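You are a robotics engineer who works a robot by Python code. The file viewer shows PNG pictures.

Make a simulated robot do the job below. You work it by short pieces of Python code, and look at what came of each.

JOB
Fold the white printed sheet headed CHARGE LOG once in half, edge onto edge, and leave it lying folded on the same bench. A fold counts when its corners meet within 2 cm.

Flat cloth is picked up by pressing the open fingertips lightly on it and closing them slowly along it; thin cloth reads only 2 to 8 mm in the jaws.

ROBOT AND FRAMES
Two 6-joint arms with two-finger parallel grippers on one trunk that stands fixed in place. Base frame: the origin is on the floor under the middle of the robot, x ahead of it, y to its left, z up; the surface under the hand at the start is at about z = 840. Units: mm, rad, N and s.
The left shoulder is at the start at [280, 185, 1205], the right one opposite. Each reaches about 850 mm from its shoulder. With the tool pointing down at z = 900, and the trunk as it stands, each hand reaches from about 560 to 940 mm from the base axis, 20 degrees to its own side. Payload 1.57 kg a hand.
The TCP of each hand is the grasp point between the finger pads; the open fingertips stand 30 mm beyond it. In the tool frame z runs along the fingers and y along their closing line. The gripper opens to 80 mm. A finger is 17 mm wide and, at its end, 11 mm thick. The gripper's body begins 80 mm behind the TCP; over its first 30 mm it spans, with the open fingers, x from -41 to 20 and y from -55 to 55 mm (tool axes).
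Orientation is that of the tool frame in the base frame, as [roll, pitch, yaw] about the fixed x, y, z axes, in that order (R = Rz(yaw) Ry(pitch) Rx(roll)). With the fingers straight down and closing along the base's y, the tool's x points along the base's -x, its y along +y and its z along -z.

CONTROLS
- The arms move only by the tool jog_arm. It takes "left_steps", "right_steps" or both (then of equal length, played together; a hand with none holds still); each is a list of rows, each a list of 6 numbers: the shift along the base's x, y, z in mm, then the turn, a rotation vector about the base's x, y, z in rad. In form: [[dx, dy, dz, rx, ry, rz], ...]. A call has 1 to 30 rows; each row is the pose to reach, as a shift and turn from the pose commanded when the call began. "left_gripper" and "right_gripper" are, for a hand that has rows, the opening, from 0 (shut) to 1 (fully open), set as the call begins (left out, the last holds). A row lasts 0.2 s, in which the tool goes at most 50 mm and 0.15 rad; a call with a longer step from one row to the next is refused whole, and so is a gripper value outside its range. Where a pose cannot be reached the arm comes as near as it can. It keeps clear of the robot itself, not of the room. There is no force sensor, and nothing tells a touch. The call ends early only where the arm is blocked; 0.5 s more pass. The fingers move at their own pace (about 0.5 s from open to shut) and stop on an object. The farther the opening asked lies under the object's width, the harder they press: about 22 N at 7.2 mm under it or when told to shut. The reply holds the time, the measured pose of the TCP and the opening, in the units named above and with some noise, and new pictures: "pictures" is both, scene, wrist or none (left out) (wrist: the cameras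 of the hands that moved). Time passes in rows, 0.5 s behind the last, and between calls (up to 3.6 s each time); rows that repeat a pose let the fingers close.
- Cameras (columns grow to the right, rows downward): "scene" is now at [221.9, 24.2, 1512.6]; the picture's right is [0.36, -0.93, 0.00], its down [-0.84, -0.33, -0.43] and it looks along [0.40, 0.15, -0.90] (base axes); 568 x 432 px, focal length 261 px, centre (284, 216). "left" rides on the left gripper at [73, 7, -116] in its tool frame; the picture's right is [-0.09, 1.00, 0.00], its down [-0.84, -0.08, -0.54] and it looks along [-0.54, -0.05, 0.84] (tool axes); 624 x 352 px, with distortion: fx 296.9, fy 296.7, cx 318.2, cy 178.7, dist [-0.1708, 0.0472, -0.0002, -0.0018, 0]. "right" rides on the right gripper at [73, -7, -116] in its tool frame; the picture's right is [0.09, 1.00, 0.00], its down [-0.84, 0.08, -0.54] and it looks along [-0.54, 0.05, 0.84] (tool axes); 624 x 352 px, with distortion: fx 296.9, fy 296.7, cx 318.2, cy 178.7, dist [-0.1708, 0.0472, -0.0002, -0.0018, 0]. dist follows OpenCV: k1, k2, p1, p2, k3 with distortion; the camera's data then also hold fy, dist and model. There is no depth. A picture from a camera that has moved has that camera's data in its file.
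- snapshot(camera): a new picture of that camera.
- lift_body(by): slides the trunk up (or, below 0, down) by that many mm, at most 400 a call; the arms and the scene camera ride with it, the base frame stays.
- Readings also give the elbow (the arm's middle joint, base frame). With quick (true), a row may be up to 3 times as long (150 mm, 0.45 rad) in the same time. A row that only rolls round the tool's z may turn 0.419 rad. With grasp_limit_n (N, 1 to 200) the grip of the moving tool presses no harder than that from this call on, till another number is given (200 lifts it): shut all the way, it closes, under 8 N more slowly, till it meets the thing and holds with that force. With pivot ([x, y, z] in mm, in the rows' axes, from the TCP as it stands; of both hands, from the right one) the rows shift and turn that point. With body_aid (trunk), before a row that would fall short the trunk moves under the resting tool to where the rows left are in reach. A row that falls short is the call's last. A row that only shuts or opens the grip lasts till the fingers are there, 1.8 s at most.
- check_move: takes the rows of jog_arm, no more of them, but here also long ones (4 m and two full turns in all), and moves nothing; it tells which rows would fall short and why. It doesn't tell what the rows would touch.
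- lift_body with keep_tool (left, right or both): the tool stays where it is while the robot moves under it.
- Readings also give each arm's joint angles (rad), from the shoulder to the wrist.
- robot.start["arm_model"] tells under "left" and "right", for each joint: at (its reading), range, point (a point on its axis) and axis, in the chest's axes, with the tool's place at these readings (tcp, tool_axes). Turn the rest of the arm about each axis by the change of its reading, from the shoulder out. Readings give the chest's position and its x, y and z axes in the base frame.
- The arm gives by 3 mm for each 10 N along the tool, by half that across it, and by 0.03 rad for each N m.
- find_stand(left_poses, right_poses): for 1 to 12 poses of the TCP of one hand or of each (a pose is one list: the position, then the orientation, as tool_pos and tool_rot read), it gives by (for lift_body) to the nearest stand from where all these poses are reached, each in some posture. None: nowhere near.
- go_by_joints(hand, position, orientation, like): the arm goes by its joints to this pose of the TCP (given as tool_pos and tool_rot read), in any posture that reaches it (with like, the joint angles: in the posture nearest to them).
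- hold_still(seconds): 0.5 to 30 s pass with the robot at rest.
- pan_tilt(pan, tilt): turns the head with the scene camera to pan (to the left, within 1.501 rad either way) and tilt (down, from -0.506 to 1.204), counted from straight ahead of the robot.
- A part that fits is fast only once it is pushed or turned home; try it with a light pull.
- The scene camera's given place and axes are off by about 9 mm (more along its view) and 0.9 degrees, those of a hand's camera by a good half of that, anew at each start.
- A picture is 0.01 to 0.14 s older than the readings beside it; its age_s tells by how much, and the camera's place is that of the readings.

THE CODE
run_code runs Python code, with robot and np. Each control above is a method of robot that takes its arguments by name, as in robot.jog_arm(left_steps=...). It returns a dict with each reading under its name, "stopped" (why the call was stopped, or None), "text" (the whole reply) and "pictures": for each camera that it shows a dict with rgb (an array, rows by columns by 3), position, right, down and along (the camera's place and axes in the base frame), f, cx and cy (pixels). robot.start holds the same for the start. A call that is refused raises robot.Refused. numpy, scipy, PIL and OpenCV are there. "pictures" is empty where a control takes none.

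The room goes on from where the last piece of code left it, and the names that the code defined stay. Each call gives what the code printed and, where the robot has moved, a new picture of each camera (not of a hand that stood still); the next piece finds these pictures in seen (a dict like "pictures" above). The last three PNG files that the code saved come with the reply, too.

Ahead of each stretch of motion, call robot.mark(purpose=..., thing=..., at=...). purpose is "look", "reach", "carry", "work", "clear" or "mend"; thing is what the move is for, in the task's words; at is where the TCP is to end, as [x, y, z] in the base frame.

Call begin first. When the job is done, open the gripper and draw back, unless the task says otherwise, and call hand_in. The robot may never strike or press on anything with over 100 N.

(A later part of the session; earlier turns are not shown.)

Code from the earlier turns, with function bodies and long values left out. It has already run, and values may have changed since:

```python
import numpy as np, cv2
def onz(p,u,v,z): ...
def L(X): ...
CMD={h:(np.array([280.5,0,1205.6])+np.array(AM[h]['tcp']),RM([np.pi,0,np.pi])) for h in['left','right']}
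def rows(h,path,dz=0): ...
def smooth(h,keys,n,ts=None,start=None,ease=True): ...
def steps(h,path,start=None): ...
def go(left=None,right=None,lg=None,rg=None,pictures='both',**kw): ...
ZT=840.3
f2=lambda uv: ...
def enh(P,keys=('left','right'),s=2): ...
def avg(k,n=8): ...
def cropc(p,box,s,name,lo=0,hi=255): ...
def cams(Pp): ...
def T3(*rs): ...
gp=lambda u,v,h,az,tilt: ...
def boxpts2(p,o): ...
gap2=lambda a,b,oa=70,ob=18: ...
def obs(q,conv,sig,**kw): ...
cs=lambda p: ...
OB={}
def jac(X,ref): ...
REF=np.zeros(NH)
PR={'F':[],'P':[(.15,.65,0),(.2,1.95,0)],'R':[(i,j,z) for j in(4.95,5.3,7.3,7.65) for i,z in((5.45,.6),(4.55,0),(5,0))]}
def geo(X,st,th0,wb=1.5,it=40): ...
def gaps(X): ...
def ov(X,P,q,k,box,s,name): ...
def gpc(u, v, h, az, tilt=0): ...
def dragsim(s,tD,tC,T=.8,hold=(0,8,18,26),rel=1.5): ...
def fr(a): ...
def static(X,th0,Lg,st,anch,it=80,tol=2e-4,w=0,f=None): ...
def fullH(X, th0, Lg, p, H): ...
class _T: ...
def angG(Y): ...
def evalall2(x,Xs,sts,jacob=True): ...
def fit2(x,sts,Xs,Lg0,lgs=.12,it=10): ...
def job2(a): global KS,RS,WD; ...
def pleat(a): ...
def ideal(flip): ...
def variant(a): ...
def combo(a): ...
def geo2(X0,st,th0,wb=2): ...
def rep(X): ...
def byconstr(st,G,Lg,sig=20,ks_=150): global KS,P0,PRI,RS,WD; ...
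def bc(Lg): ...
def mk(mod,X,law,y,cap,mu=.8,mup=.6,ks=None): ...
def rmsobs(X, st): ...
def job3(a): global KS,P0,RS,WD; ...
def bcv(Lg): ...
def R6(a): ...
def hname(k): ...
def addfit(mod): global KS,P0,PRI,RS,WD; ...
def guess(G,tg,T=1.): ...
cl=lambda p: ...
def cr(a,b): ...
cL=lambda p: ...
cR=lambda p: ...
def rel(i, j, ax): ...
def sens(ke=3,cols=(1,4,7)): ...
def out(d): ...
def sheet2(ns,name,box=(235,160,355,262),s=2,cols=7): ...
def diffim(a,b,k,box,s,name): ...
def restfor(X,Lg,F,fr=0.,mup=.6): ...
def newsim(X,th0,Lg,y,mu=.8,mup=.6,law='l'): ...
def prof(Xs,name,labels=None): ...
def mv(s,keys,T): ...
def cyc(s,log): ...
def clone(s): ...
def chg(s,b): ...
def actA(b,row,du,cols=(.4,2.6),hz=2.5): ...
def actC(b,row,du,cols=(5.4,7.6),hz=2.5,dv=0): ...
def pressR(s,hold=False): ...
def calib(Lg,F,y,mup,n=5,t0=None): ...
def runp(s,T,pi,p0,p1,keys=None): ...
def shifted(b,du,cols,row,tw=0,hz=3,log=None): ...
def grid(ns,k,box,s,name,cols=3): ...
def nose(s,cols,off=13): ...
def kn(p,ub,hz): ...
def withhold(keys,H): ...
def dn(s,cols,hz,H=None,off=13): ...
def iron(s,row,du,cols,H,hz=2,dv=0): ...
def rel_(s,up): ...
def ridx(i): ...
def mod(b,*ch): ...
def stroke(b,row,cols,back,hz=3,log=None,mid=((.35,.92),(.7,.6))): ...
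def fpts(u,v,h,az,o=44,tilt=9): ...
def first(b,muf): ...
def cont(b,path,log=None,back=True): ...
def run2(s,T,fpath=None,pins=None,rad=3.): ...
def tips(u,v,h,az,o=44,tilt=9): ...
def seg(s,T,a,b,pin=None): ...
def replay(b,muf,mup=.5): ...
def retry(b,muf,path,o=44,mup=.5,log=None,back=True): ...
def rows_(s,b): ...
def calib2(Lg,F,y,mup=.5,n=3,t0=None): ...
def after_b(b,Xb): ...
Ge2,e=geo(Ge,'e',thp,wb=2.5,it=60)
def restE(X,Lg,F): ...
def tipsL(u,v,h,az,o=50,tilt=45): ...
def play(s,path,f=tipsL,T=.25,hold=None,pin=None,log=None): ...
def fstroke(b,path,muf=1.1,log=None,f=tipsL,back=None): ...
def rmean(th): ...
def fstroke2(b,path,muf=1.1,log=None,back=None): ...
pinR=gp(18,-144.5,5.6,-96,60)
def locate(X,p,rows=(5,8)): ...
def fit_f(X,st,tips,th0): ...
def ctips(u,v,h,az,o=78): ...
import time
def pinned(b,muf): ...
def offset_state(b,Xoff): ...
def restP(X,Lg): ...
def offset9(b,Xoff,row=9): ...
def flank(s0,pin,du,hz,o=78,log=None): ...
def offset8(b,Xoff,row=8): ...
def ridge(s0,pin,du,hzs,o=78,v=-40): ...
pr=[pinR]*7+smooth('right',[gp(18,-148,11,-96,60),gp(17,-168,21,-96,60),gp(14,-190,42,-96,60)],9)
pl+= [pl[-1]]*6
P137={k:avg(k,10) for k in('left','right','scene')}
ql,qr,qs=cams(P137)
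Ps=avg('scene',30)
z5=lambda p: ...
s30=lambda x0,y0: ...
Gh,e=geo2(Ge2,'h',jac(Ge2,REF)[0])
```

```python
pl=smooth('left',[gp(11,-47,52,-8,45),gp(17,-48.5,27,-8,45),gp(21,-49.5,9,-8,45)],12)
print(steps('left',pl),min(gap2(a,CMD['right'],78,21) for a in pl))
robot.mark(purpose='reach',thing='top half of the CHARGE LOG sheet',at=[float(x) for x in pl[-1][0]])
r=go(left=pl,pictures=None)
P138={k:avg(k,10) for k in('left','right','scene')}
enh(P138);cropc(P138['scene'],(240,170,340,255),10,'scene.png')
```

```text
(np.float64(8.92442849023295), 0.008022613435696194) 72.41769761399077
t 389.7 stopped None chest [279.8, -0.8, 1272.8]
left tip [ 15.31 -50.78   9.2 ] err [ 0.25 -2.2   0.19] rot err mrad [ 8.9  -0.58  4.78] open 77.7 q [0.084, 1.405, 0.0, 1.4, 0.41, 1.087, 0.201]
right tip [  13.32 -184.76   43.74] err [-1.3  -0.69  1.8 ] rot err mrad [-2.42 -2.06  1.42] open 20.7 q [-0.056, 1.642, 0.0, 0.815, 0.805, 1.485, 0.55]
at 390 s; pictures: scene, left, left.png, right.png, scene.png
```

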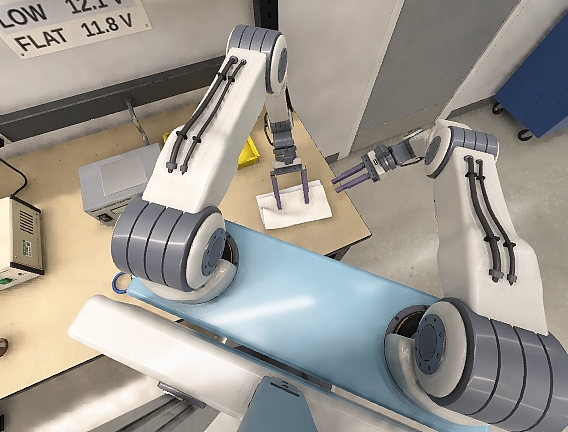

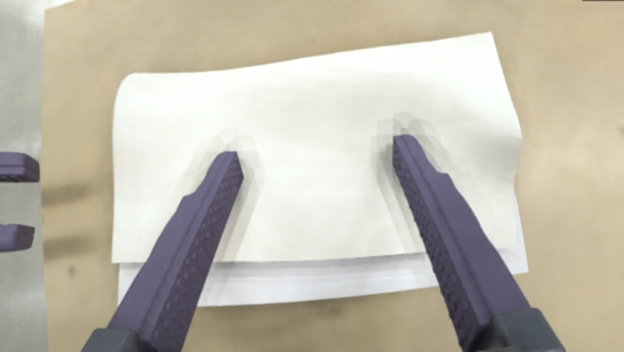

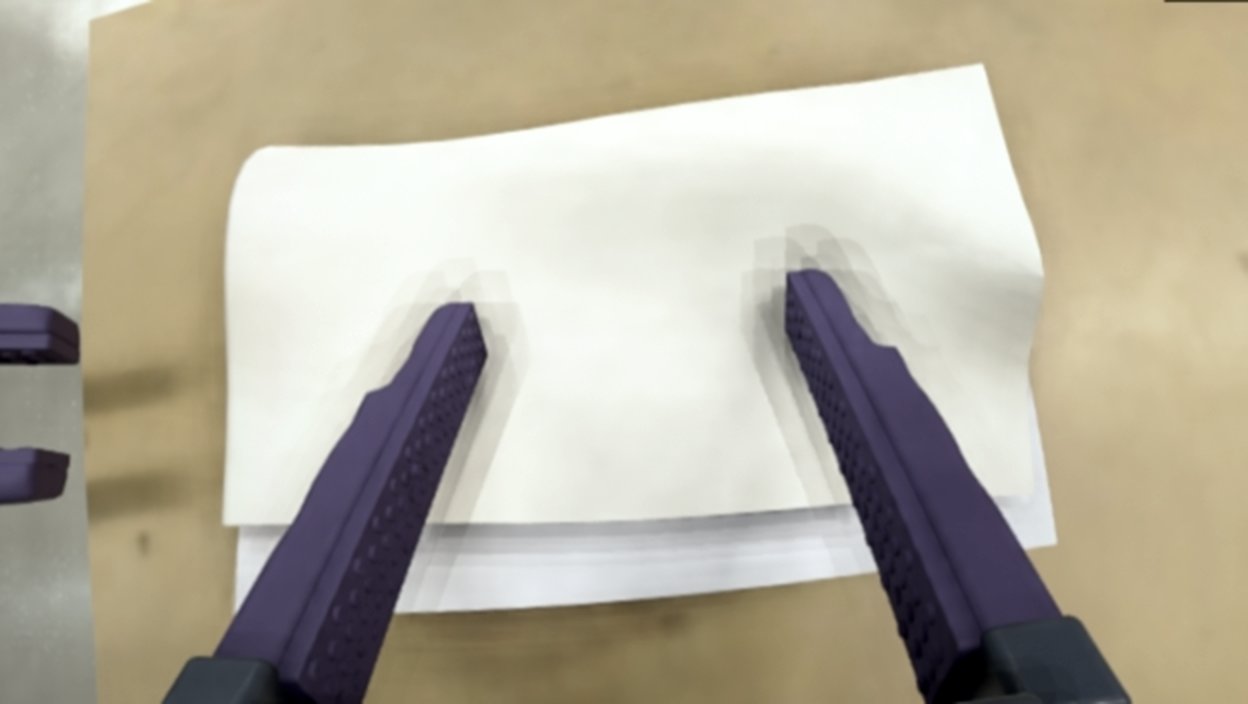

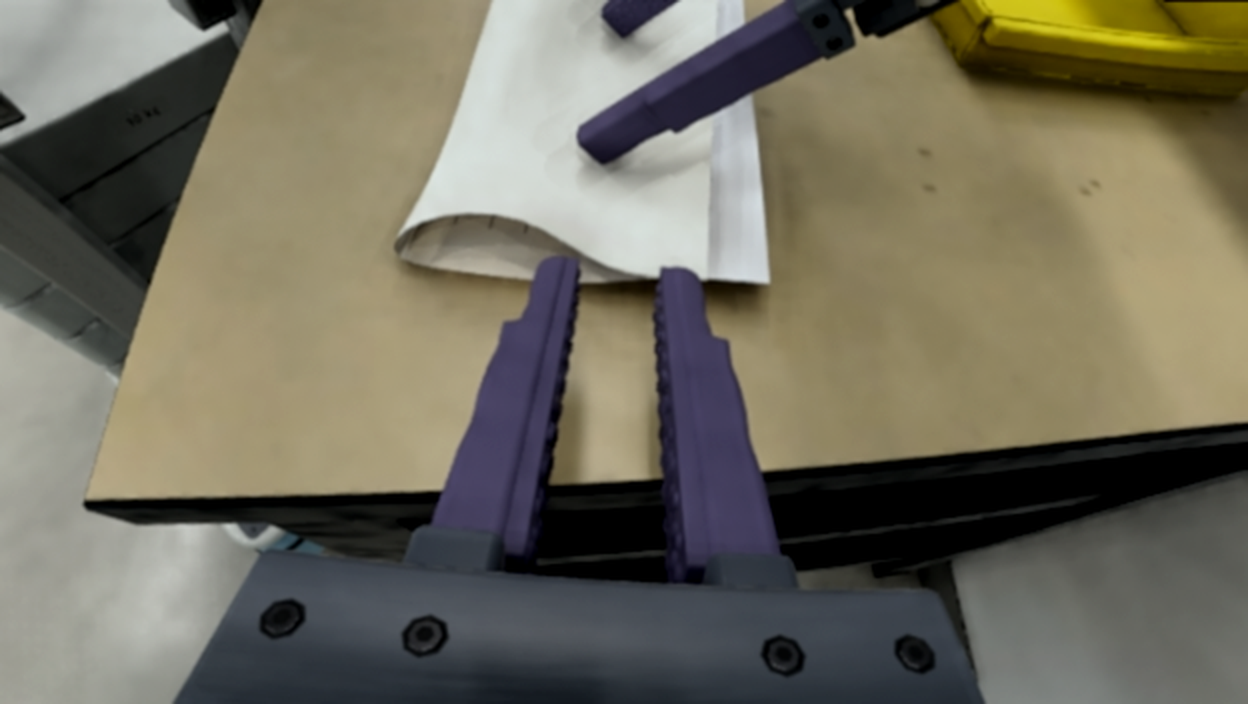

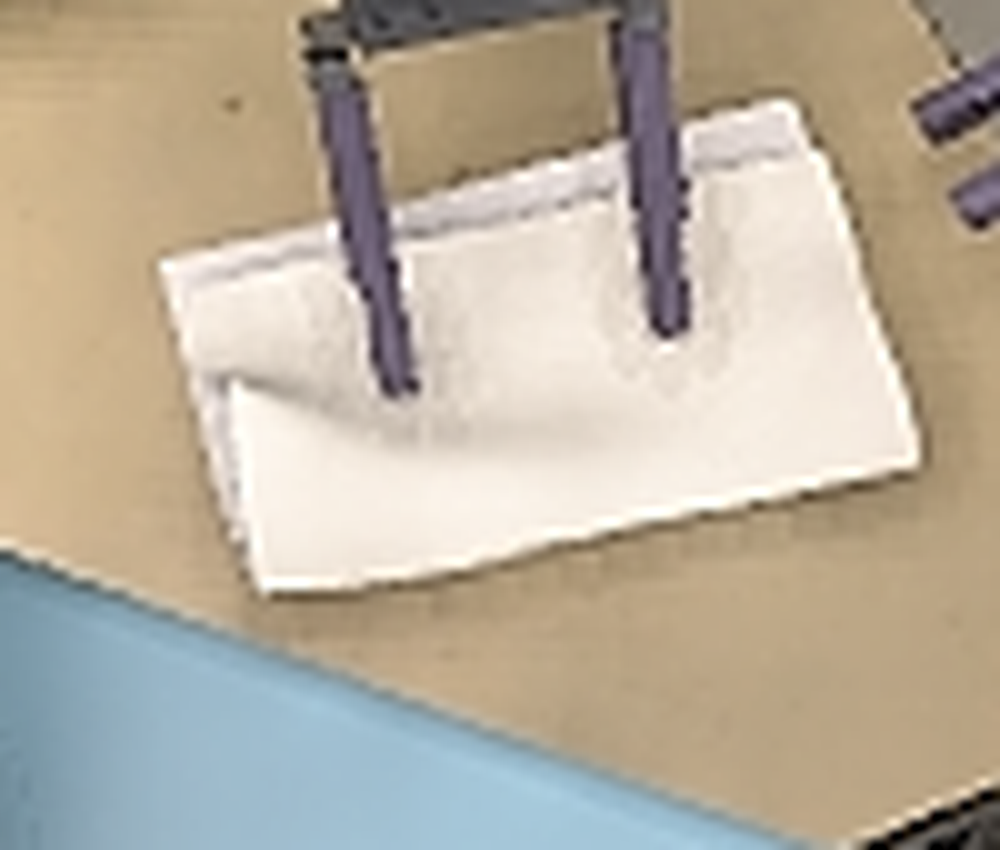

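```python
ql,qr,qs=cams(P138)
print('A',T3((ql,f2((1057,544))),(qs,cs((160,261)))))
print('D',T3((ql,f2((1032,497))),(qs,cs((183,295)))))
print('C',T3((ql,f2((223,525))),(qs,cs((820,150))),(qr,f2((707,281)))))
print('B',T3((qr,f2((769,284))),(qs,cs((790,98)))))
print('noseL',T3((ql,f2((983,64))),(qs,cs((262,594)))))
OB['i']=obs(qr,f2,1,C=(707,281),B=(769,284),tr=[(650,278),(610,267),(570,247),(530,225),(490,214),(450,215),(415,226)],br=[(400,257),(440,269),(500,277),(600,283),(740,282)],tf=[(708,230),(711,170),(713,120),(718,20)],bf=[(766,230),(760,160),(753,100),(744,15)],si=[(415,205),(440,150),(465,85),(488,15)])\
 +obs(ql,f2,1,A=(1057,544),D=(1032,497),C=(223,525),tl=[(990,90),(1010,165),(1035,240),(1043,280),(1033,340),(1029,380),(1032,440)],bl=[(1042,440),(1050,500)],tr=[(245,165),(230,210),(225,280),(227,380),(225,470)],br=[(238,540),(235,600)],tf=[(290,526),(430,523),(600,521),(750,513),(850,504),(1000,497)],bf=[(400,613),(500,609),(600,602),(700,593),(800,581),(875,572)],si=[(320,145),(420,143),(520,130),(620,113),(720,98),(820,87),(920,74)])\
 +obs(qs,cs,2,A=(160,261),D=(183,295),C=(820,150),B=(790,98),tl=[(205,365),(232,385),(240,470),(255,560)],bl=[(195,380),(222,490)],tr=[(860,280),(905,420)],tf=[(280,268),(500,222),(750,160)],bf=[(280,235),(500,180),(730,115)])
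PR['i']=[]
Gi,e=geo2(Gh,'i',jac(Gh,REF)[0])
def fit_g(X,st,tips,th0,rows=(7,9.9)):
    for it in range(3):
        PR[st]=[(b[1],b[2],max(p[2]-1,1)) for p in tips for b in [locate(X,p,rows)]]
        PR[st]+=[(b[1],b[2],0) for p in tips for b in [locate(X,p,(0,4))] if b[0]<3]
        X,e=geo(X,st,th0,wb=2,it=40)
    print(st,e,np.round(PR[st],2).tolist());return X
Gi=fit_g(Gi,'i',ctips(21.2,-51.6,9.2,-8),jac(Gh,REF)[0]);rep(Gi)
ov(Gi,P138,ql,'left',(100,20,540,320),3,'a.png');prof([Gh,Gi],'m.png')
```

```text
A (array([98.8, 48.3, -1. ]), [0.3, 0.3])
D (array([85.1, 45.5, -2.5]), [0.5, 0.5])
C (array([  47.2, -164.4,   15.9]), [1.0, 0.8, 1.6])
B (array([  69.5, -164.3,   14.2]), [1.1, 1.1])
noseL (array([-31.7,  60.9,  20.1]), [0.9, 0.9])
i 1.1220292452495144 [[8.35, 2.35, 1.0], [8.45, 5.6, 1.0], [2.25, 2.4, 0.0], [2.3, 5.7, 0.0]]
D-A [-13.  -3.   1.] 14  C-B [-22.  -0.   1.] 22 hmax 31
r2   17   13    5    2    2    5    9   14 |d  -6 -12  -4  -2   1   0  -2  -5 |c   4   9   4   1  -1   1   8
r3   -2   -3    0    1   -1   -2   -1    3 |d -13   1  -1  -1  -1   0   0  -3 |c   6   5   3   2   0   0   4
r4    1    7   11   10    8    2    0    5 |d  10   4  -2  -5  -8  -3   5   6 |c  -1   2   3   5   6   2  -2
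r5  140  129  128  132  142  160  132  118 |d -12  -3   1   7  24 -36 -15  -9 |c   8   2  -1  -4 -21  22   9
r6   59   42   46   38   11   13   43   55 |d -28   6  -5 -15 -34  29   9   2 |c  24  -2   7  24 -22 -10  -5
r7   -3   41   49   64   91   72   59   46 |d  71   7   5   7  -1 -10 -16 -45 |c -26 -11  -7  -1   4   5   8
r8    1  -35  -49  -57  -58  -50  -36    4 |d -45 -15  -5  -3   2   6  12  34 |c  11   4   0   0  -5 -12 -33
r9  -16   -6   -7  -18   -9  -10  -27  -53 |d  -1  -8 -18  15   4 -12  -4   1 |c   1   6  11  -9  -4   6  -8
[[98, 48, 0], [71, 52, 0], [43, 55, 0], [16, 58, 8], [-11, 62, 13], [-39, 66, 14], [-15, 61, 29], [10, 55, 19], [38, 50, 21], [58, 50, 1], [85, 45, 1]]
[[92, -5, 1], [64, -2, 0], [36, 2, 0], [9, 5, 2], [-19, 9, 3], [-46, 13, 8], [-26, 8, 27], [2, 4, 25], [20, 3, 3], [47, -2, 1], [74, -8, 3]]
[[85, -59, 2], [57, -55, 0], [29, -52, 0], [1, -48, 0], [-26, -44, 0], [-54, -40, 4], [-32, -45, 20], [-4, -48, 25], [10, -51, 1], [37, -55, 1], [65, -60, 5]]
[[77, -112, 7], [50, -109, 2], [22, -105, 0], [-6, -101, 0], [-34, -97, 0], [-62, -94, 0], [-42, -94, 19], [-15, -100, 26], [1, -105, 4], [29, -109, 1], [56, -113, 8]]
[[69, -165, 15], [41, -161, 10], [14, -158, 4], [-13, -155, 2], [-41, -151, 1], [-69, -147, 4], [-55, -145, 28], [-28, -151, 31], [-1, -153, 25], [20, -162, 9], [47, -165, 17]]
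at 390 s; pictures: a.png, m.png
```

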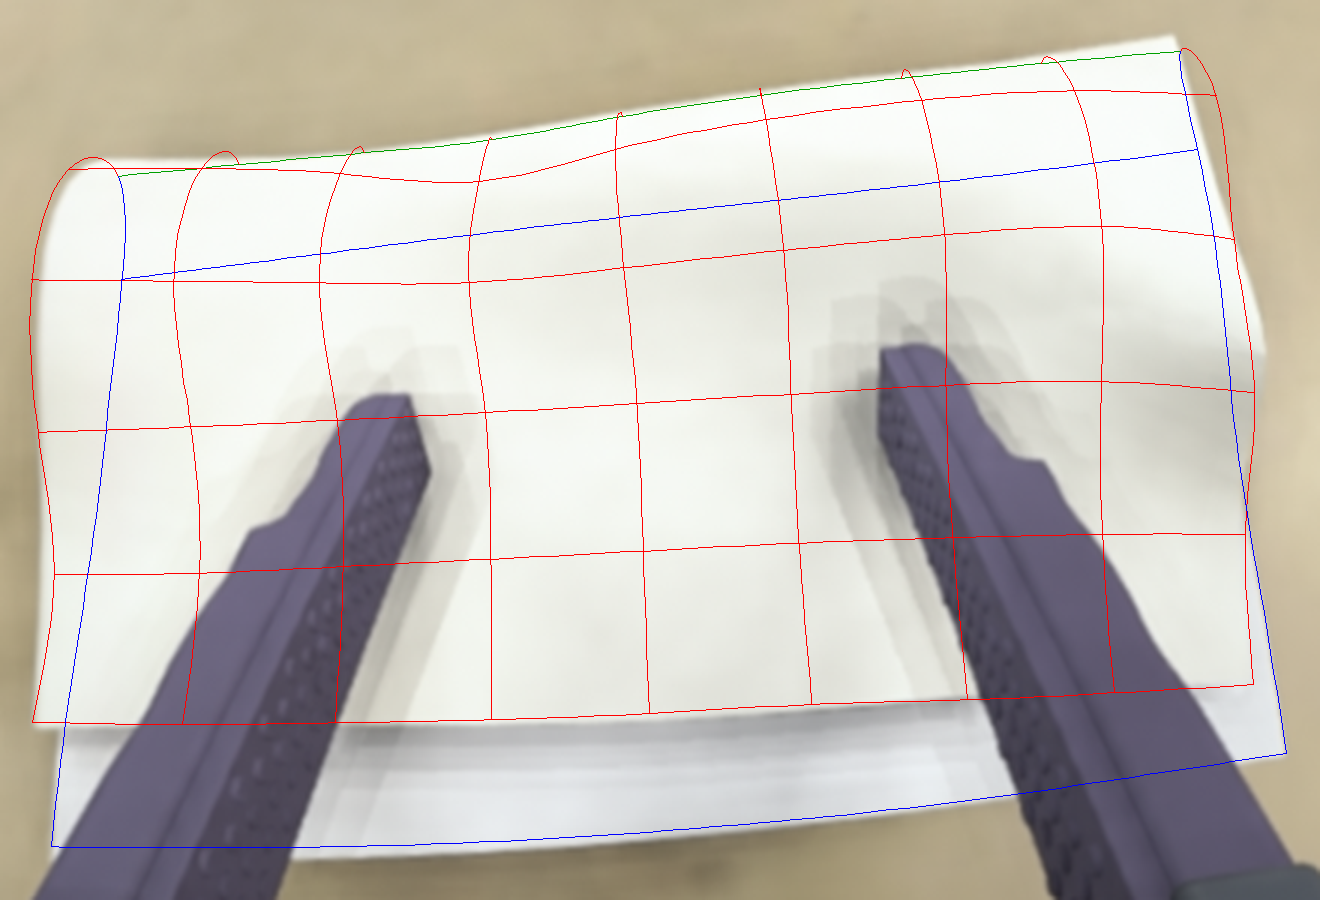

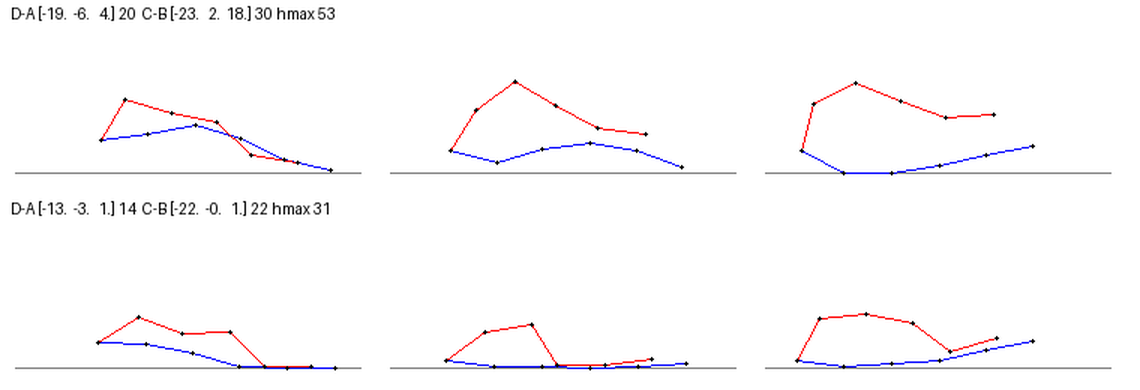

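```python
pl=smooth('left',[gp(21.5,-49.6,7.2,-8,45),gp(26,-50.2,7.0,-7.5,45),gp(31,-50.9,7.0,-7,45)],7)
print(steps('left',pl))
robot.mark(purpose='work',thing='top half of the CHARGE LOG sheet',at=[float(x) for x in gp(75,-56,7,-5,45)[0]])
r=go(left=pl,pictures=None)
P139={k:avg(k,10) for k in('left','right','scene')}
enh(P139);cropc(P139['scene'],(240,170,340,255),10,'scene.png')
```

```text
(np.float64(2.0630552334066667), 0.004194275978672513)
t 391.7 stopped None chest [279.7, -0.8, 1272.8]
left tip [ 23.26 -49.68   8.83] err [-1.69  0.11  1.69] rot err mrad [11.7   5.24 -5.83] open 77.7 q [0.098, 1.424, 0.0, 1.351, 0.403, 1.121, 0.215]
right tip [  13.18 -184.76   43.84] err [-1.44 -0.7   1.9 ] rot err mrad [-2.42 -2.06  1.42] open 20.7 q [-0.056, 1.642, 0.0, 0.817, 0.805, 1.485, 0.55]
at 392 s; pictures: scene, left, left.png, right.png, scene.png
```

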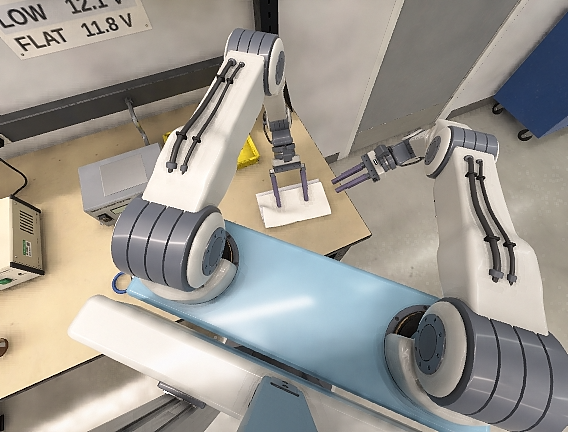

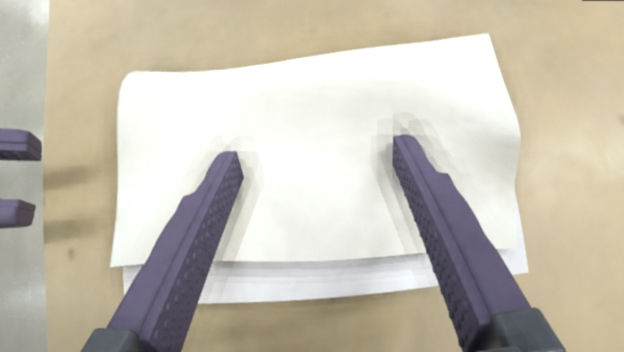

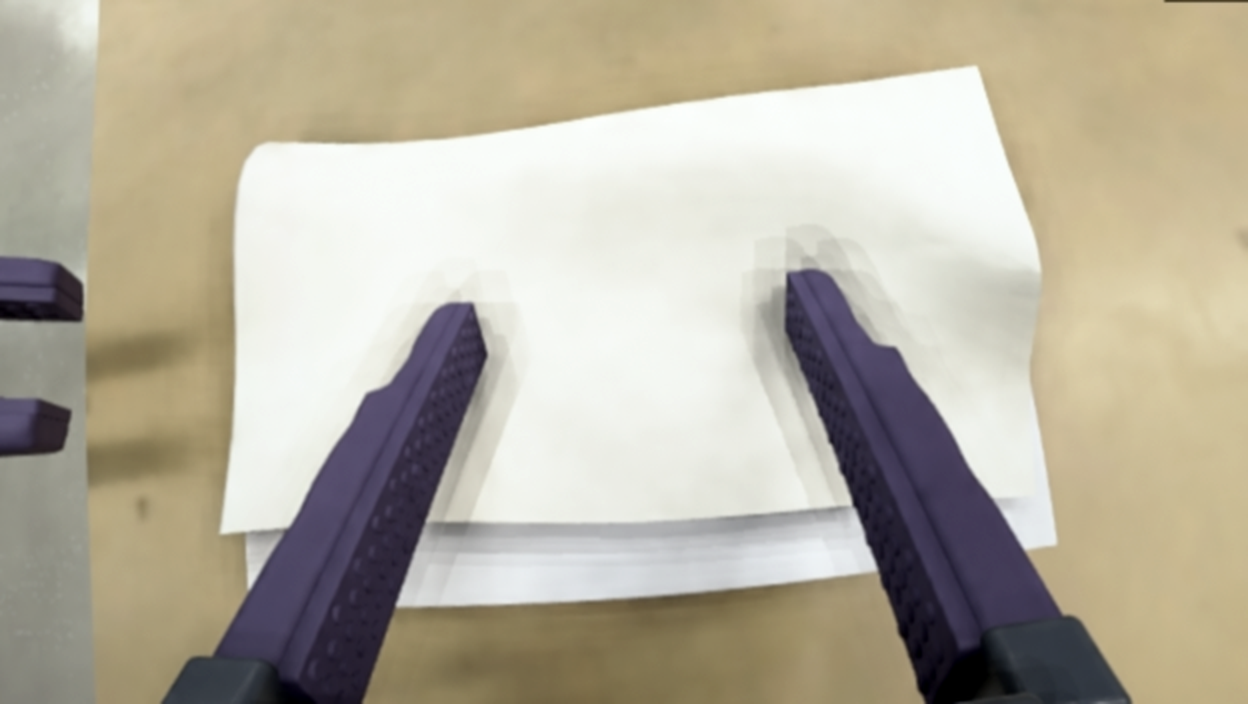

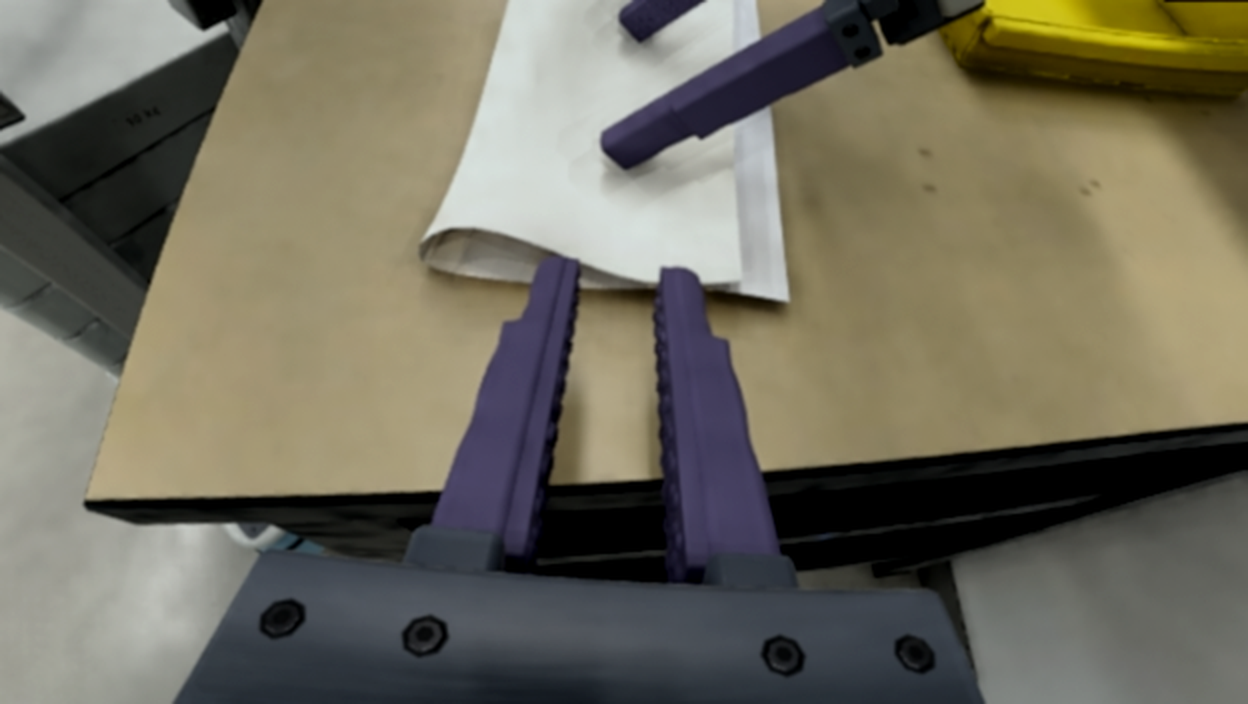

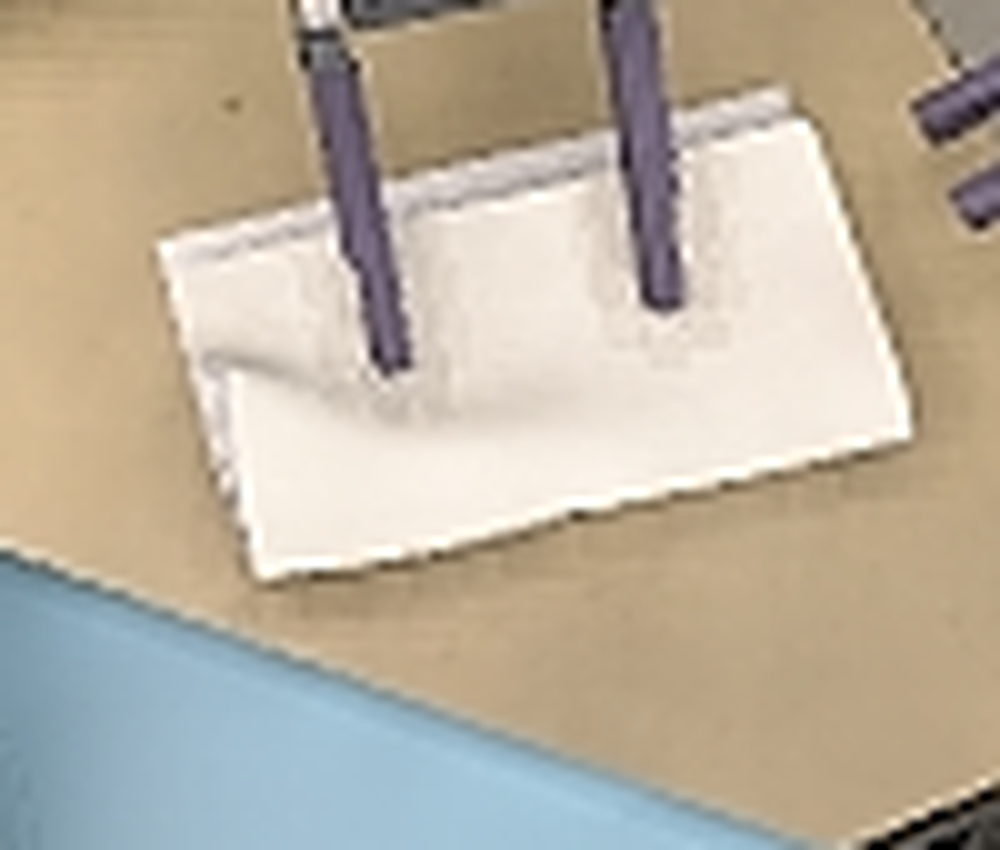

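```python
def tuneH(G,Lg,F,y,n=3):
    t0=restE(G,Lg,F);tg=jac(G,REF)[0]
    for it in range(n):
        s=newsim(G,t0,Lg,y,mup=.6);s.muf=1.;run2(s,.6);d=tg-jac(s.X,REF)[0]
        if it<n-1: t0=s.th0+.7*d
    print(Lg,y,gaps(s.X),np.round(s.X[[0,8,45,53]]).tolist(),[int(np.degrees(s.th0[ridx(i)]).mean()) for i in range(2,10)]);return s
def tipsR(u,v,h,az,o,tilt):
    T,R=gp(u,v,h,az,tilt)
    g=[[x,sg*(o/2+y),z] for sg in(-1,1) for y in(3,8) for x,z in((-5.5,27),(5.5,27),(5.5,19),(5.5,11),(5.5,3))]
    return np.array([L(T+R@np.array(p)) for p in g])
def pull(b,Xs,pu=-13,dyaw=0,rel=True):
    s=clone(b);s.muf=1.;H=tipsR(pu,-145,9.5,-98,6,68)
    pi=np.array([9*3+8,9*2+8,9*3+7]);p0=s.X[pi].copy();p1=p0.copy();p1[:,2]=0
    run2(s,.2,None,lambda x:(pi,p0+(p1-p0)*x))
    ti=np.array([9*8+2,9*9+2,9*8+6,9*9+6]);t0=s.X[ti].copy();d=np.array([.99,-.135,0])
    base=np.array([Gi[2],Gi[2],Gi[6],Gi[6]]);base[:,2]=1.5;base-=np.outer([2,1,2,1],d)*27.94
    at=lambda X:base+np.outer(X+dyaw*(X+20)/60*np.array([-1,-1,1,1]),d)
    idx=np.r_[pi,ti];cur=at(-19);run2(s,.3,lambda x:H,lambda x:(idx,np.vstack([p1,t0+(cur-t0)*x])));out=[]
    for X in Xs:
        nx=at(X);run2(s,.35,lambda x:H,lambda x:(idx,np.vstack([p1,cur+(nx-cur)*x])));cur=nx
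        g=clone(s);g.Xe=s.X.copy();g.te=s.prev.copy();up=at(5)+[0,0,25]
        run2(g,.25,lambda x:H,lambda x:(idx,np.vstack([p1,cur+(up-cur)*x])));run2(g,.2,lambda x:H,lambda x:(pi,p1));run2(g,.6);out.append((X,g))
        print('  ',X,'r4 held',np.degrees(g.te[ridx(4)]).round(),'free',gaps(g.X),rows_(g,b))
    return out
t0=time.time();MH={};PL={}
for k in[(90,38),(90,52)]:
    MH[k]=tuneH(Gh,k[0],.05,k[1]);PL[k]=pull(MH[k],(15,30,42))
print(time.time()-t0)
k=(90,38);prof([MH[k].X,PL[k][1][1].Xe,PL[k][1][1].X,PL[k][2][1].Xe,PL[k][2][1].X],'m.png')
```

```text
90 38 D-A [-19.  -5.   3.] 20  C-B [-25.   4.  17.] 31 hmax 53 [[96.0, 49.0, 0.0], [67.0, -163.0, 26.0], [-38.0, 69.0, 2.0], [-66.0, -144.0, 11.0]] [-13, -14, 19, 94, 30, 51, -8, -11]
   15 r4 held [79. 78. 75. 74. 75. 77. 77. 77.] free D-A [-12.  -4.   2.] 13  C-B [-15.   2.  -2.] 16 hmax 48  r4 [41, 28, 19, 13, 11, 12, 14, 18] r5 [0, 0, 0, 0, 7, 13, 12, 10] r8 [0, 0, -3, -7, 0, 0, 0, 0]
   30 r4 held [112. 109. 106. 102. 102. 104. 105. 106.] free D-A [-3. -5.  1.] 6  C-B [-4. -0. -3.] 5 hmax 49  r4 [71, 59, 49, 41, 37, 38, 41, 46] r5 [0, 0, 0, 0, 7, 13, 12, 10] r8 [0, 0, -3, -7, 0, 0, 0, 0]
   42 r4 held [117. 115. 113. 112. 112. 116. 120. 122.] free D-A [-0. -3.  1.] 3  C-B [ 3.  1. -3.] 4 hmax 48  r4 [77, 65, 57, 51, 48, 51, 56, 62] r5 [0, 0, 0, 0, 7, 13, 12, 10] r6 [-4, 0, 0, 0, 0, 0, 0, 0] r7 [0, 0, 0, 0, -6, -8, -8, -4] r8 [0, 0, -3, -7, 0, 0, 0, 0]
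90 52 D-A [-19.  -5.   3.] 20  C-B [-25.   4.  17.] 31 hmax 53 [[96.0, 49.0, 0.0], [67.0, -163.0, 26.0], [-38.0, 69.0, 2.0], [-66.0, -144.0, 11.0]] [-13, -14, 19, 94, 30, 51, -8, -11]
   15 r4 held [70. 69. 69. 70. 73. 76. 77. 78.] free D-A [-17.  -6.   9.] 20  C-B [-26.   3.  20.] 33 hmax 53  r4 [17, 5, 0, 0, 0, 0, 0, 4]
   30 r4 held [86. 85. 84. 85. 87. 92. 95. 98.] free D-A [-14.  -3.   3.] 15  C-B [-16.   3.   7.] 18 hmax 53  r4 [32, 21, 14, 10, 9, 12, 17, 24]
   42 r4 held [ 91.  92.  94.  96. 101. 108. 113. 117.] free D-A [-12.  -1.   1.] 12  C-B [-8.  4. -2.] 9 hmax 53  r4 [37, 28, 23, 21, 23, 28, 35, 43]
68.22332644462585
at 392 s; pictures: m.png
```

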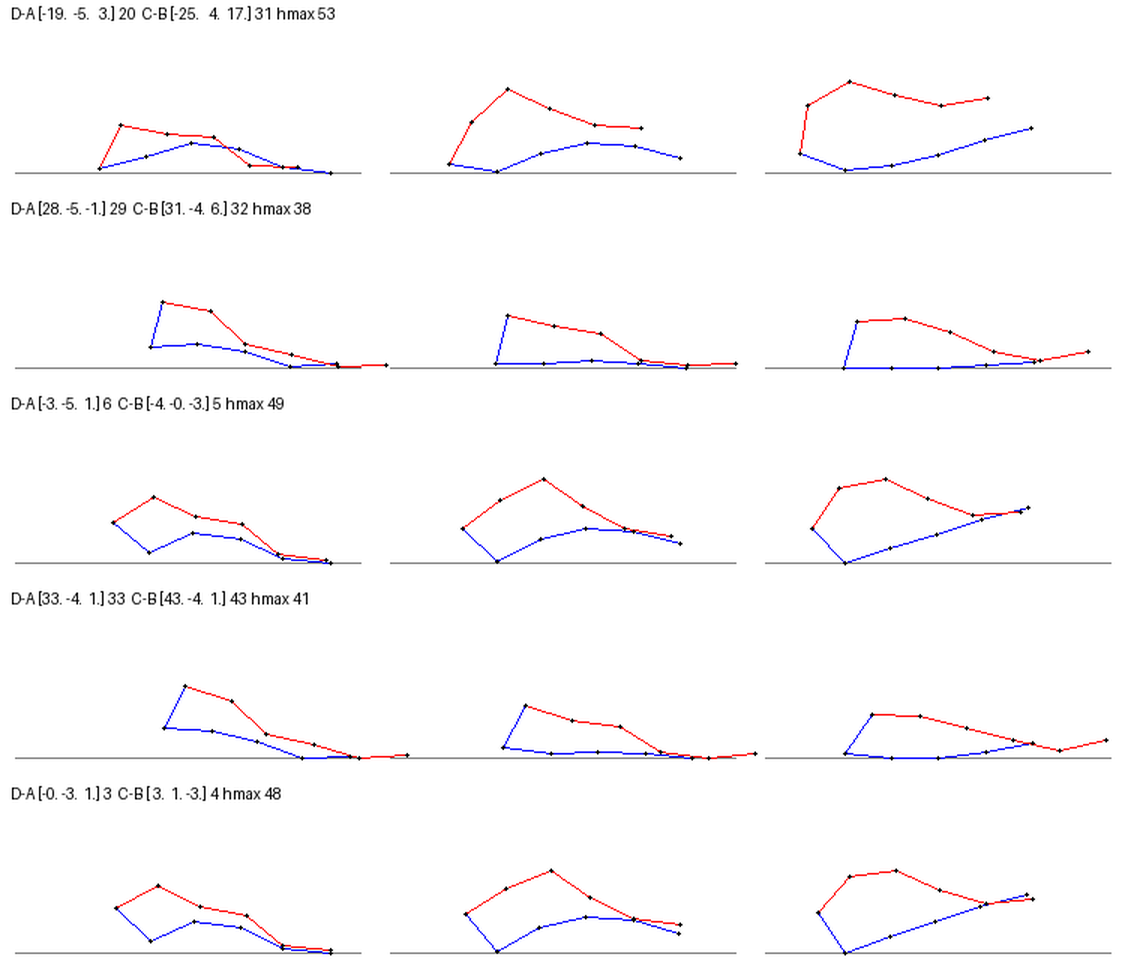

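```python
preR=gp(-5,-170,24,-97,68)
pl=smooth('left',[gp(29.3,-50.3,13,-7.2,45),gp(25,-49.5,32,-7.2,45)],8)
pr=smooth('right',[preR],8)
print(steps('left',pl),steps('right',pr),min(gap2(a,b,78,21) for a,b in zip(pl,pr)))
pin2=gp(-5,-145.5,5.5,-97,68)
print([round(gap2(gp(u,-50-0.12*(u-30),8,-7,45),pin2,78,6)) for u in(28,50,70,95)])
print(robot.check_move(right_steps=rows('right',[preR,pin2]))['text'])
bp=boxpts2(pin2,6);bl_=np.array([L(x) for x in bp]);print('lowest over bench',np.round(bl_[(bl_[:,1]>-235)&(bl_[:,1]<-165)][:,2].min(),1))
bp=np.array([L(x) for x in boxpts2(gp(95,-58,8,-6,45),78)]);print('left over tray',np.round(bp[bp[:,0]>205][:,2].min(),1))
robot.mark(purpose='reach',thing='bottom half of the CHARGE LOG sheet',at=[float(x) for x in pin2[0]])
r=go(left=pl,right=pr,rg=0.08,pictures=None)
P140={k:avg(k,10) for k in('left','right','scene')}
enh(P140);cropc(P140['scene'],(240,170,340,255),10,'scene.png')
```

```text
(np.float64(4.042810694570959), 0.0017053152707386366) (np.float64(5.319269918838039), 0.021711295930707607) 62.69425159045907
[40, 43, 54, 73]
every row is in reach
lowest over bench 5.6
left over tray 67.4
t 393.8 stopped None chest [279.8, -0.8, 1272.8]
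left tip [ 17.83 -49.71  30.52] err [-1.2  -1.13 -1.51] rot err mrad [ 6.22  0.84 -1.36] open 77.6 q [0.094, 1.346, 0.0, 1.445, 0.41, 1.101, 0.202]
right tip [  -3.3  -163.29   23.14] err [ 0.94  0.77 -0.84] rot err mrad [-0.89 -0.49 -0.63] open 6.4 q [-0.035, 1.765, 0.0, 0.754, 0.874, 1.567, 0.504]
at 394 s; pictures: scene, right, left, left.png, right.png, scene.png
```

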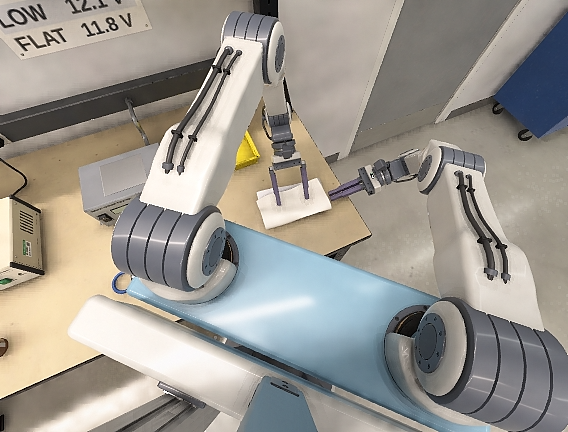

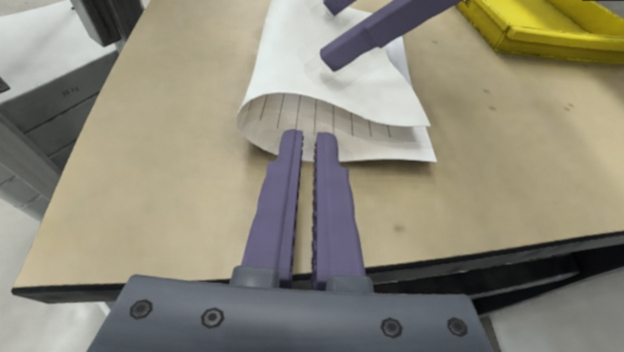

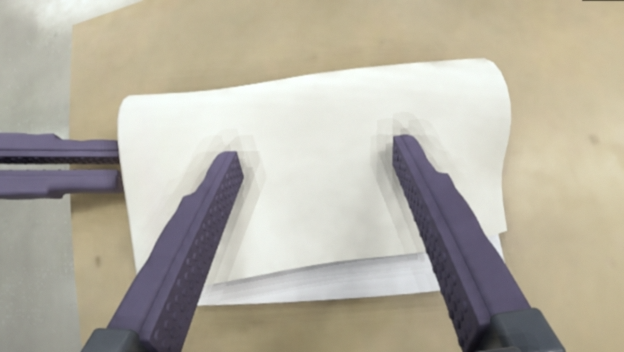

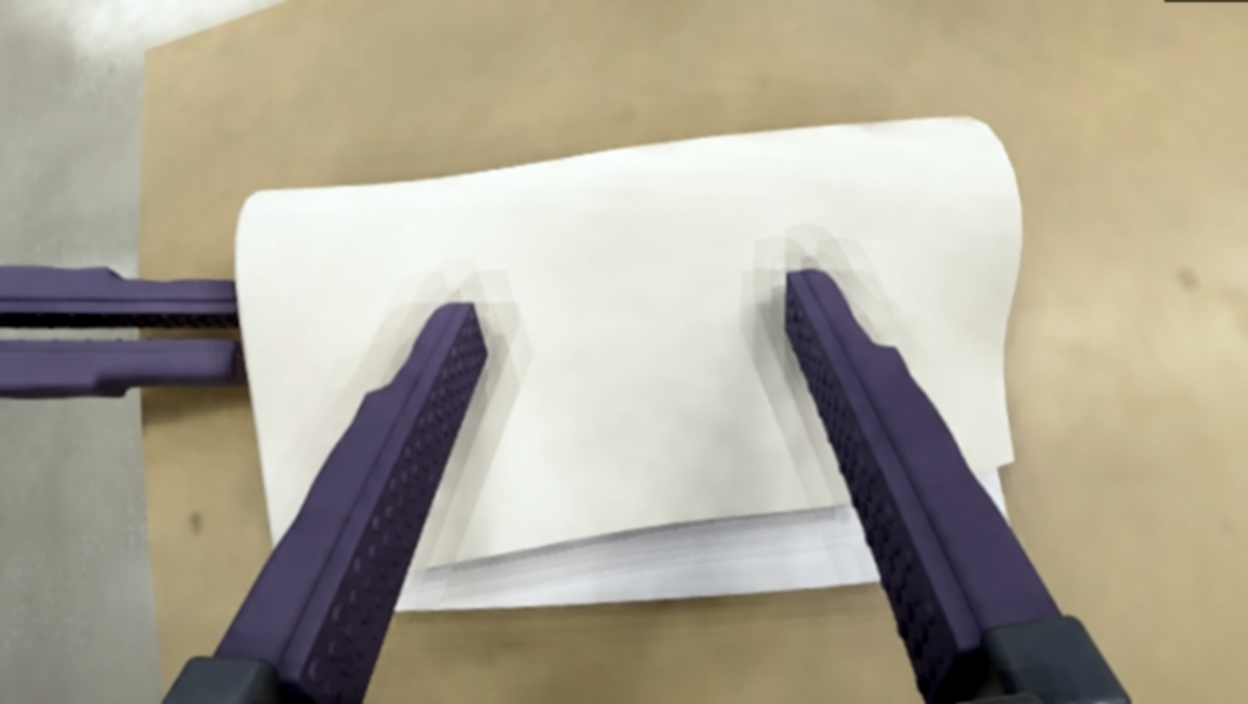

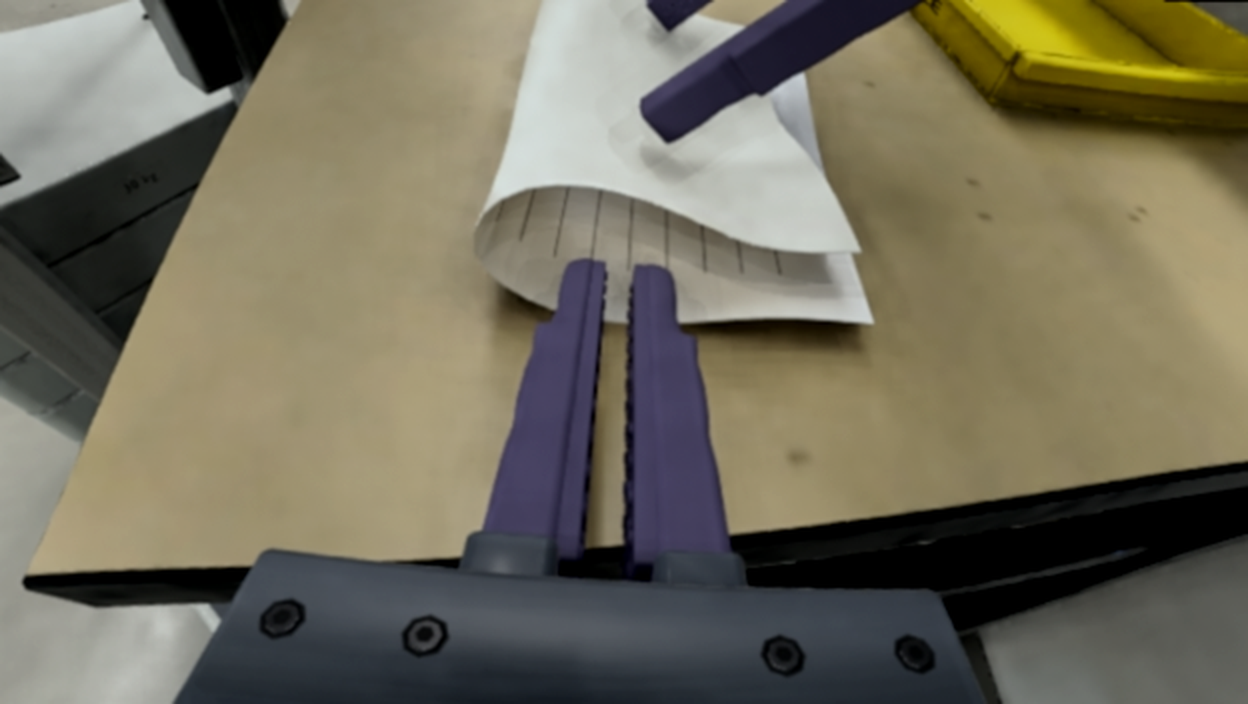

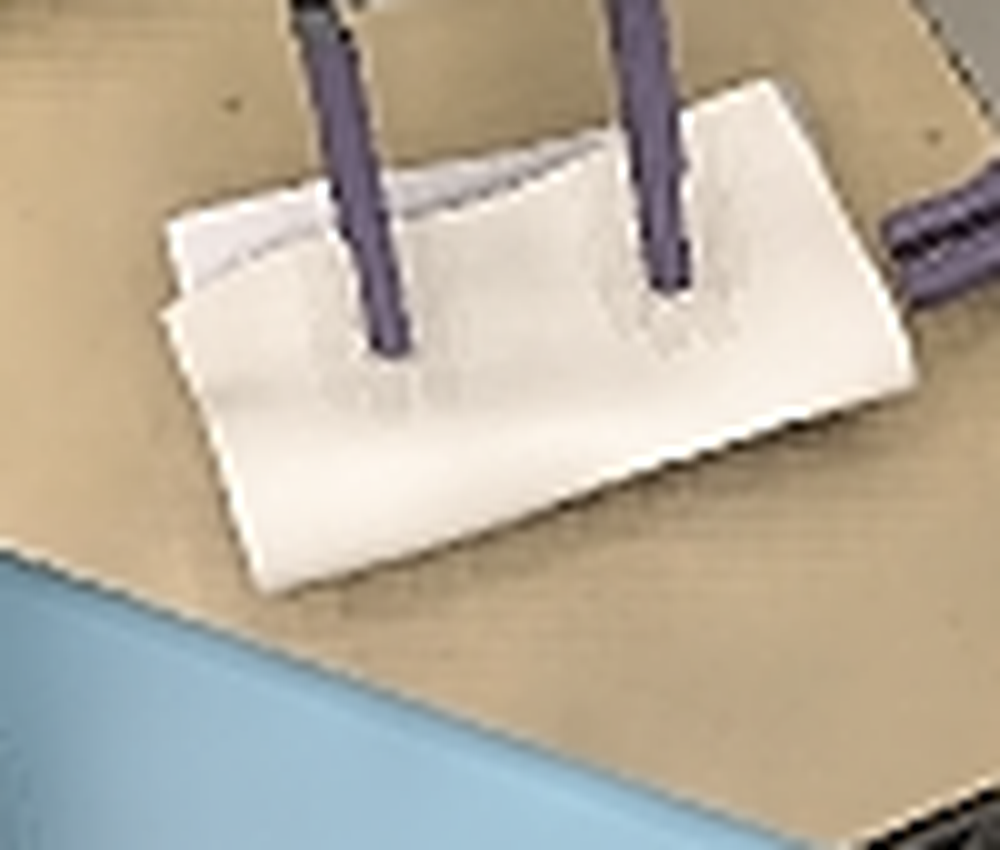

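```python
ql,qr,qs=cams(P140)
print('A',np.round(L(onz(qs,*cs((165,222)),ZT+1)),1))
print('D',T3((ql,f2((1014,461))),(qs,cs((163,316)))))
print('C',T3((qs,cs((772,78))),(qr,f2((861,251)))))
for hh in(2,8,15): print('B',hh,np.round(L(onz(qr,*f2((874,324)),ZT+hh)),1))
OB['j']=obs(qr,f2,1,C=(861,251),B=(874,324),tr=[(810,252),(760,247),(720,234),(680,214),(640,198),(600,188),(560,185),(520,191),(495,204)],br=[(480,255),(500,285),(545,307),(615,323),(700,323),(780,319),(830,321)],tf=[(845,215),(825,175),(800,143),(778,118)],bf=[(862,285),(820,160),(812,120),(805,80)],si=[(497,175),(512,120),(527,55),(538,10)])\
 +obs(ql,f2,1,D=(1014,461),tl=[(990,128),(1012,170),(1022,230),(1015,290),(1003,350),(1007,420)],bl=[(1000,485),(1010,522)],tr=[(240,215),(236,270),(243,350),(257,440),(272,535)],tf=[(420,570),(500,555),(600,535),(700,520),(800,510),(845,505),(985,471)],bf=[(400,611),(500,609),(600,604),(700,598),(800,591),(875,583)],si=[(300,188),(400,182),(500,168),(600,151),(700,137),(800,127),(900,120)])\
 +obs(qs,cs,2,A=(165,222),D=(163,316),C=(772,78),tl=[(200,410),(230,490),(255,560)],tr=[(830,190),(880,290)],tf=[(230,278),(300,245),(450,215),(560,172),(720,100)],bf=[(250,200),(450,165),(560,140)])
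PR['j']=[]
Gj,e=geo2(Gh+[8,0,0],'j',jac(Gh,REF)[0]);print(e);rep(Gj)
print([np.round(locate(Gj,p,(7,9.9)),2).tolist() for p in ctips(23.8,-50.6,30.5,-7.2)])
ov(Gj,P140,ql,'left',(100,20,540,320),3,'a.png');ov(Gj,P140,qr,'right',(220,0,460,180),5,'b.png');prof([Gh,Gi,Gj],'m.png')
```

```text
A [110.6  42.    1. ]
D (array([78. , 54.8,  2.1]), [0.8, 0.8])
C (array([  70. , -155.3,   31.1]), [0.7, 0.7])
B 2 [  84.5 -161.5    2. ]
B 8 [  80.2 -166.1    8. ]
B 15 [  75.2 -171.4   15. ]
0.6025372374445385
D-A [-28.  11.  -8.] 31  C-B [-8. 13. 19.] 25 hmax 52
r2    1    0   -5   -6   -3    0    2   12 |d  -7  -7  -1  -2  -4  -1   1  -5 |c   1  -1   1   1  -2   1   6
r3   -6   -9   -9   -8   -5   -2    2    9 |d -11  -2   0   1   3   7   6   4 |c   4  -1  -1  -3  -5  -3  -1
r4    1   10   15   20   24   26   29   35 |d  11   7   8   9   9  11  12  12 |c  -5  -6  -7  -7  -6  -6  -7
r5  108  106  105  104  105  112   91   75 |d   5   7   8  10  22 -19 -12 -11 |c  -4  -4  -5  -6 -16  13   9
r6   64   50   38   28    7    7   30   49 |d -14  -9  -5  -9 -19  22  17  17 |c  10   8   6  16 -16 -11 -11
r7   32   57   42   49   78   68   57   39 |d  26 -26   1  24   7   1  -8 -19 |c -16  22  -1 -15  -3   1   8
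r8   12   -1    1    2  -11  -19  -29  -10 |d -45   4  25 -11 -11 -23   8  12 |c  -3  19  -2  -2   6  12 -12
r9  -11   -7  -11  -26   -5    2   -6  -22 |d   9  19 -33  18 -12  -3 -11  -6 |c  -7  23  14 -23  -1  20   5
[[106, 44, 11], [79, 48, 3], [52, 52, 7], [25, 56, 13], [-3, 59, 13], [-31, 63, 10], [-21, 63, 36], [6, 62, 38], [32, 57, 28], [51, 55, 7], [78, 55, 3]]
[[100, -9, 8], [72, -6, 10], [45, -2, 13], [17, 2, 14], [-10, 6, 10], [-38, 10, 13], [-25, 10, 38], [2, 9, 47], [28, 7, 37], [54, 5, 27], [78, 2, 14]]
[[92, -62, 3], [65, -59, 8], [38, -55, 11], [10, -51, 11], [-17, -47, 7], [-44, -44, 16], [-26, -44, 37], [-1, -44, 51], [21, -46, 34], [45, -48, 19], [71, -50, 11]]
[[86, -116, 7], [58, -112, 8], [30, -108, 6], [3, -104, 4], [-25, -100, 4], [-48, -97, 19], [-30, -96, 39], [-5, -98, 52], [16, -100, 33], [44, -101, 29], [72, -102, 26]]
[[77, -169, 12], [50, -165, 10], [23, -161, 3], [-5, -158, 0], [-32, -154, 3], [-50, -151, 24], [-38, -148, 49], [-10, -151, 50], [15, -153, 39], [42, -155, 29], [69, -156, 31]]
[[0.29, 8.1, 2.5, 36.44], [0.43, 8.05, 5.8, 32.72]]
at 394 s; pictures: a.png, b.png, m.png
```

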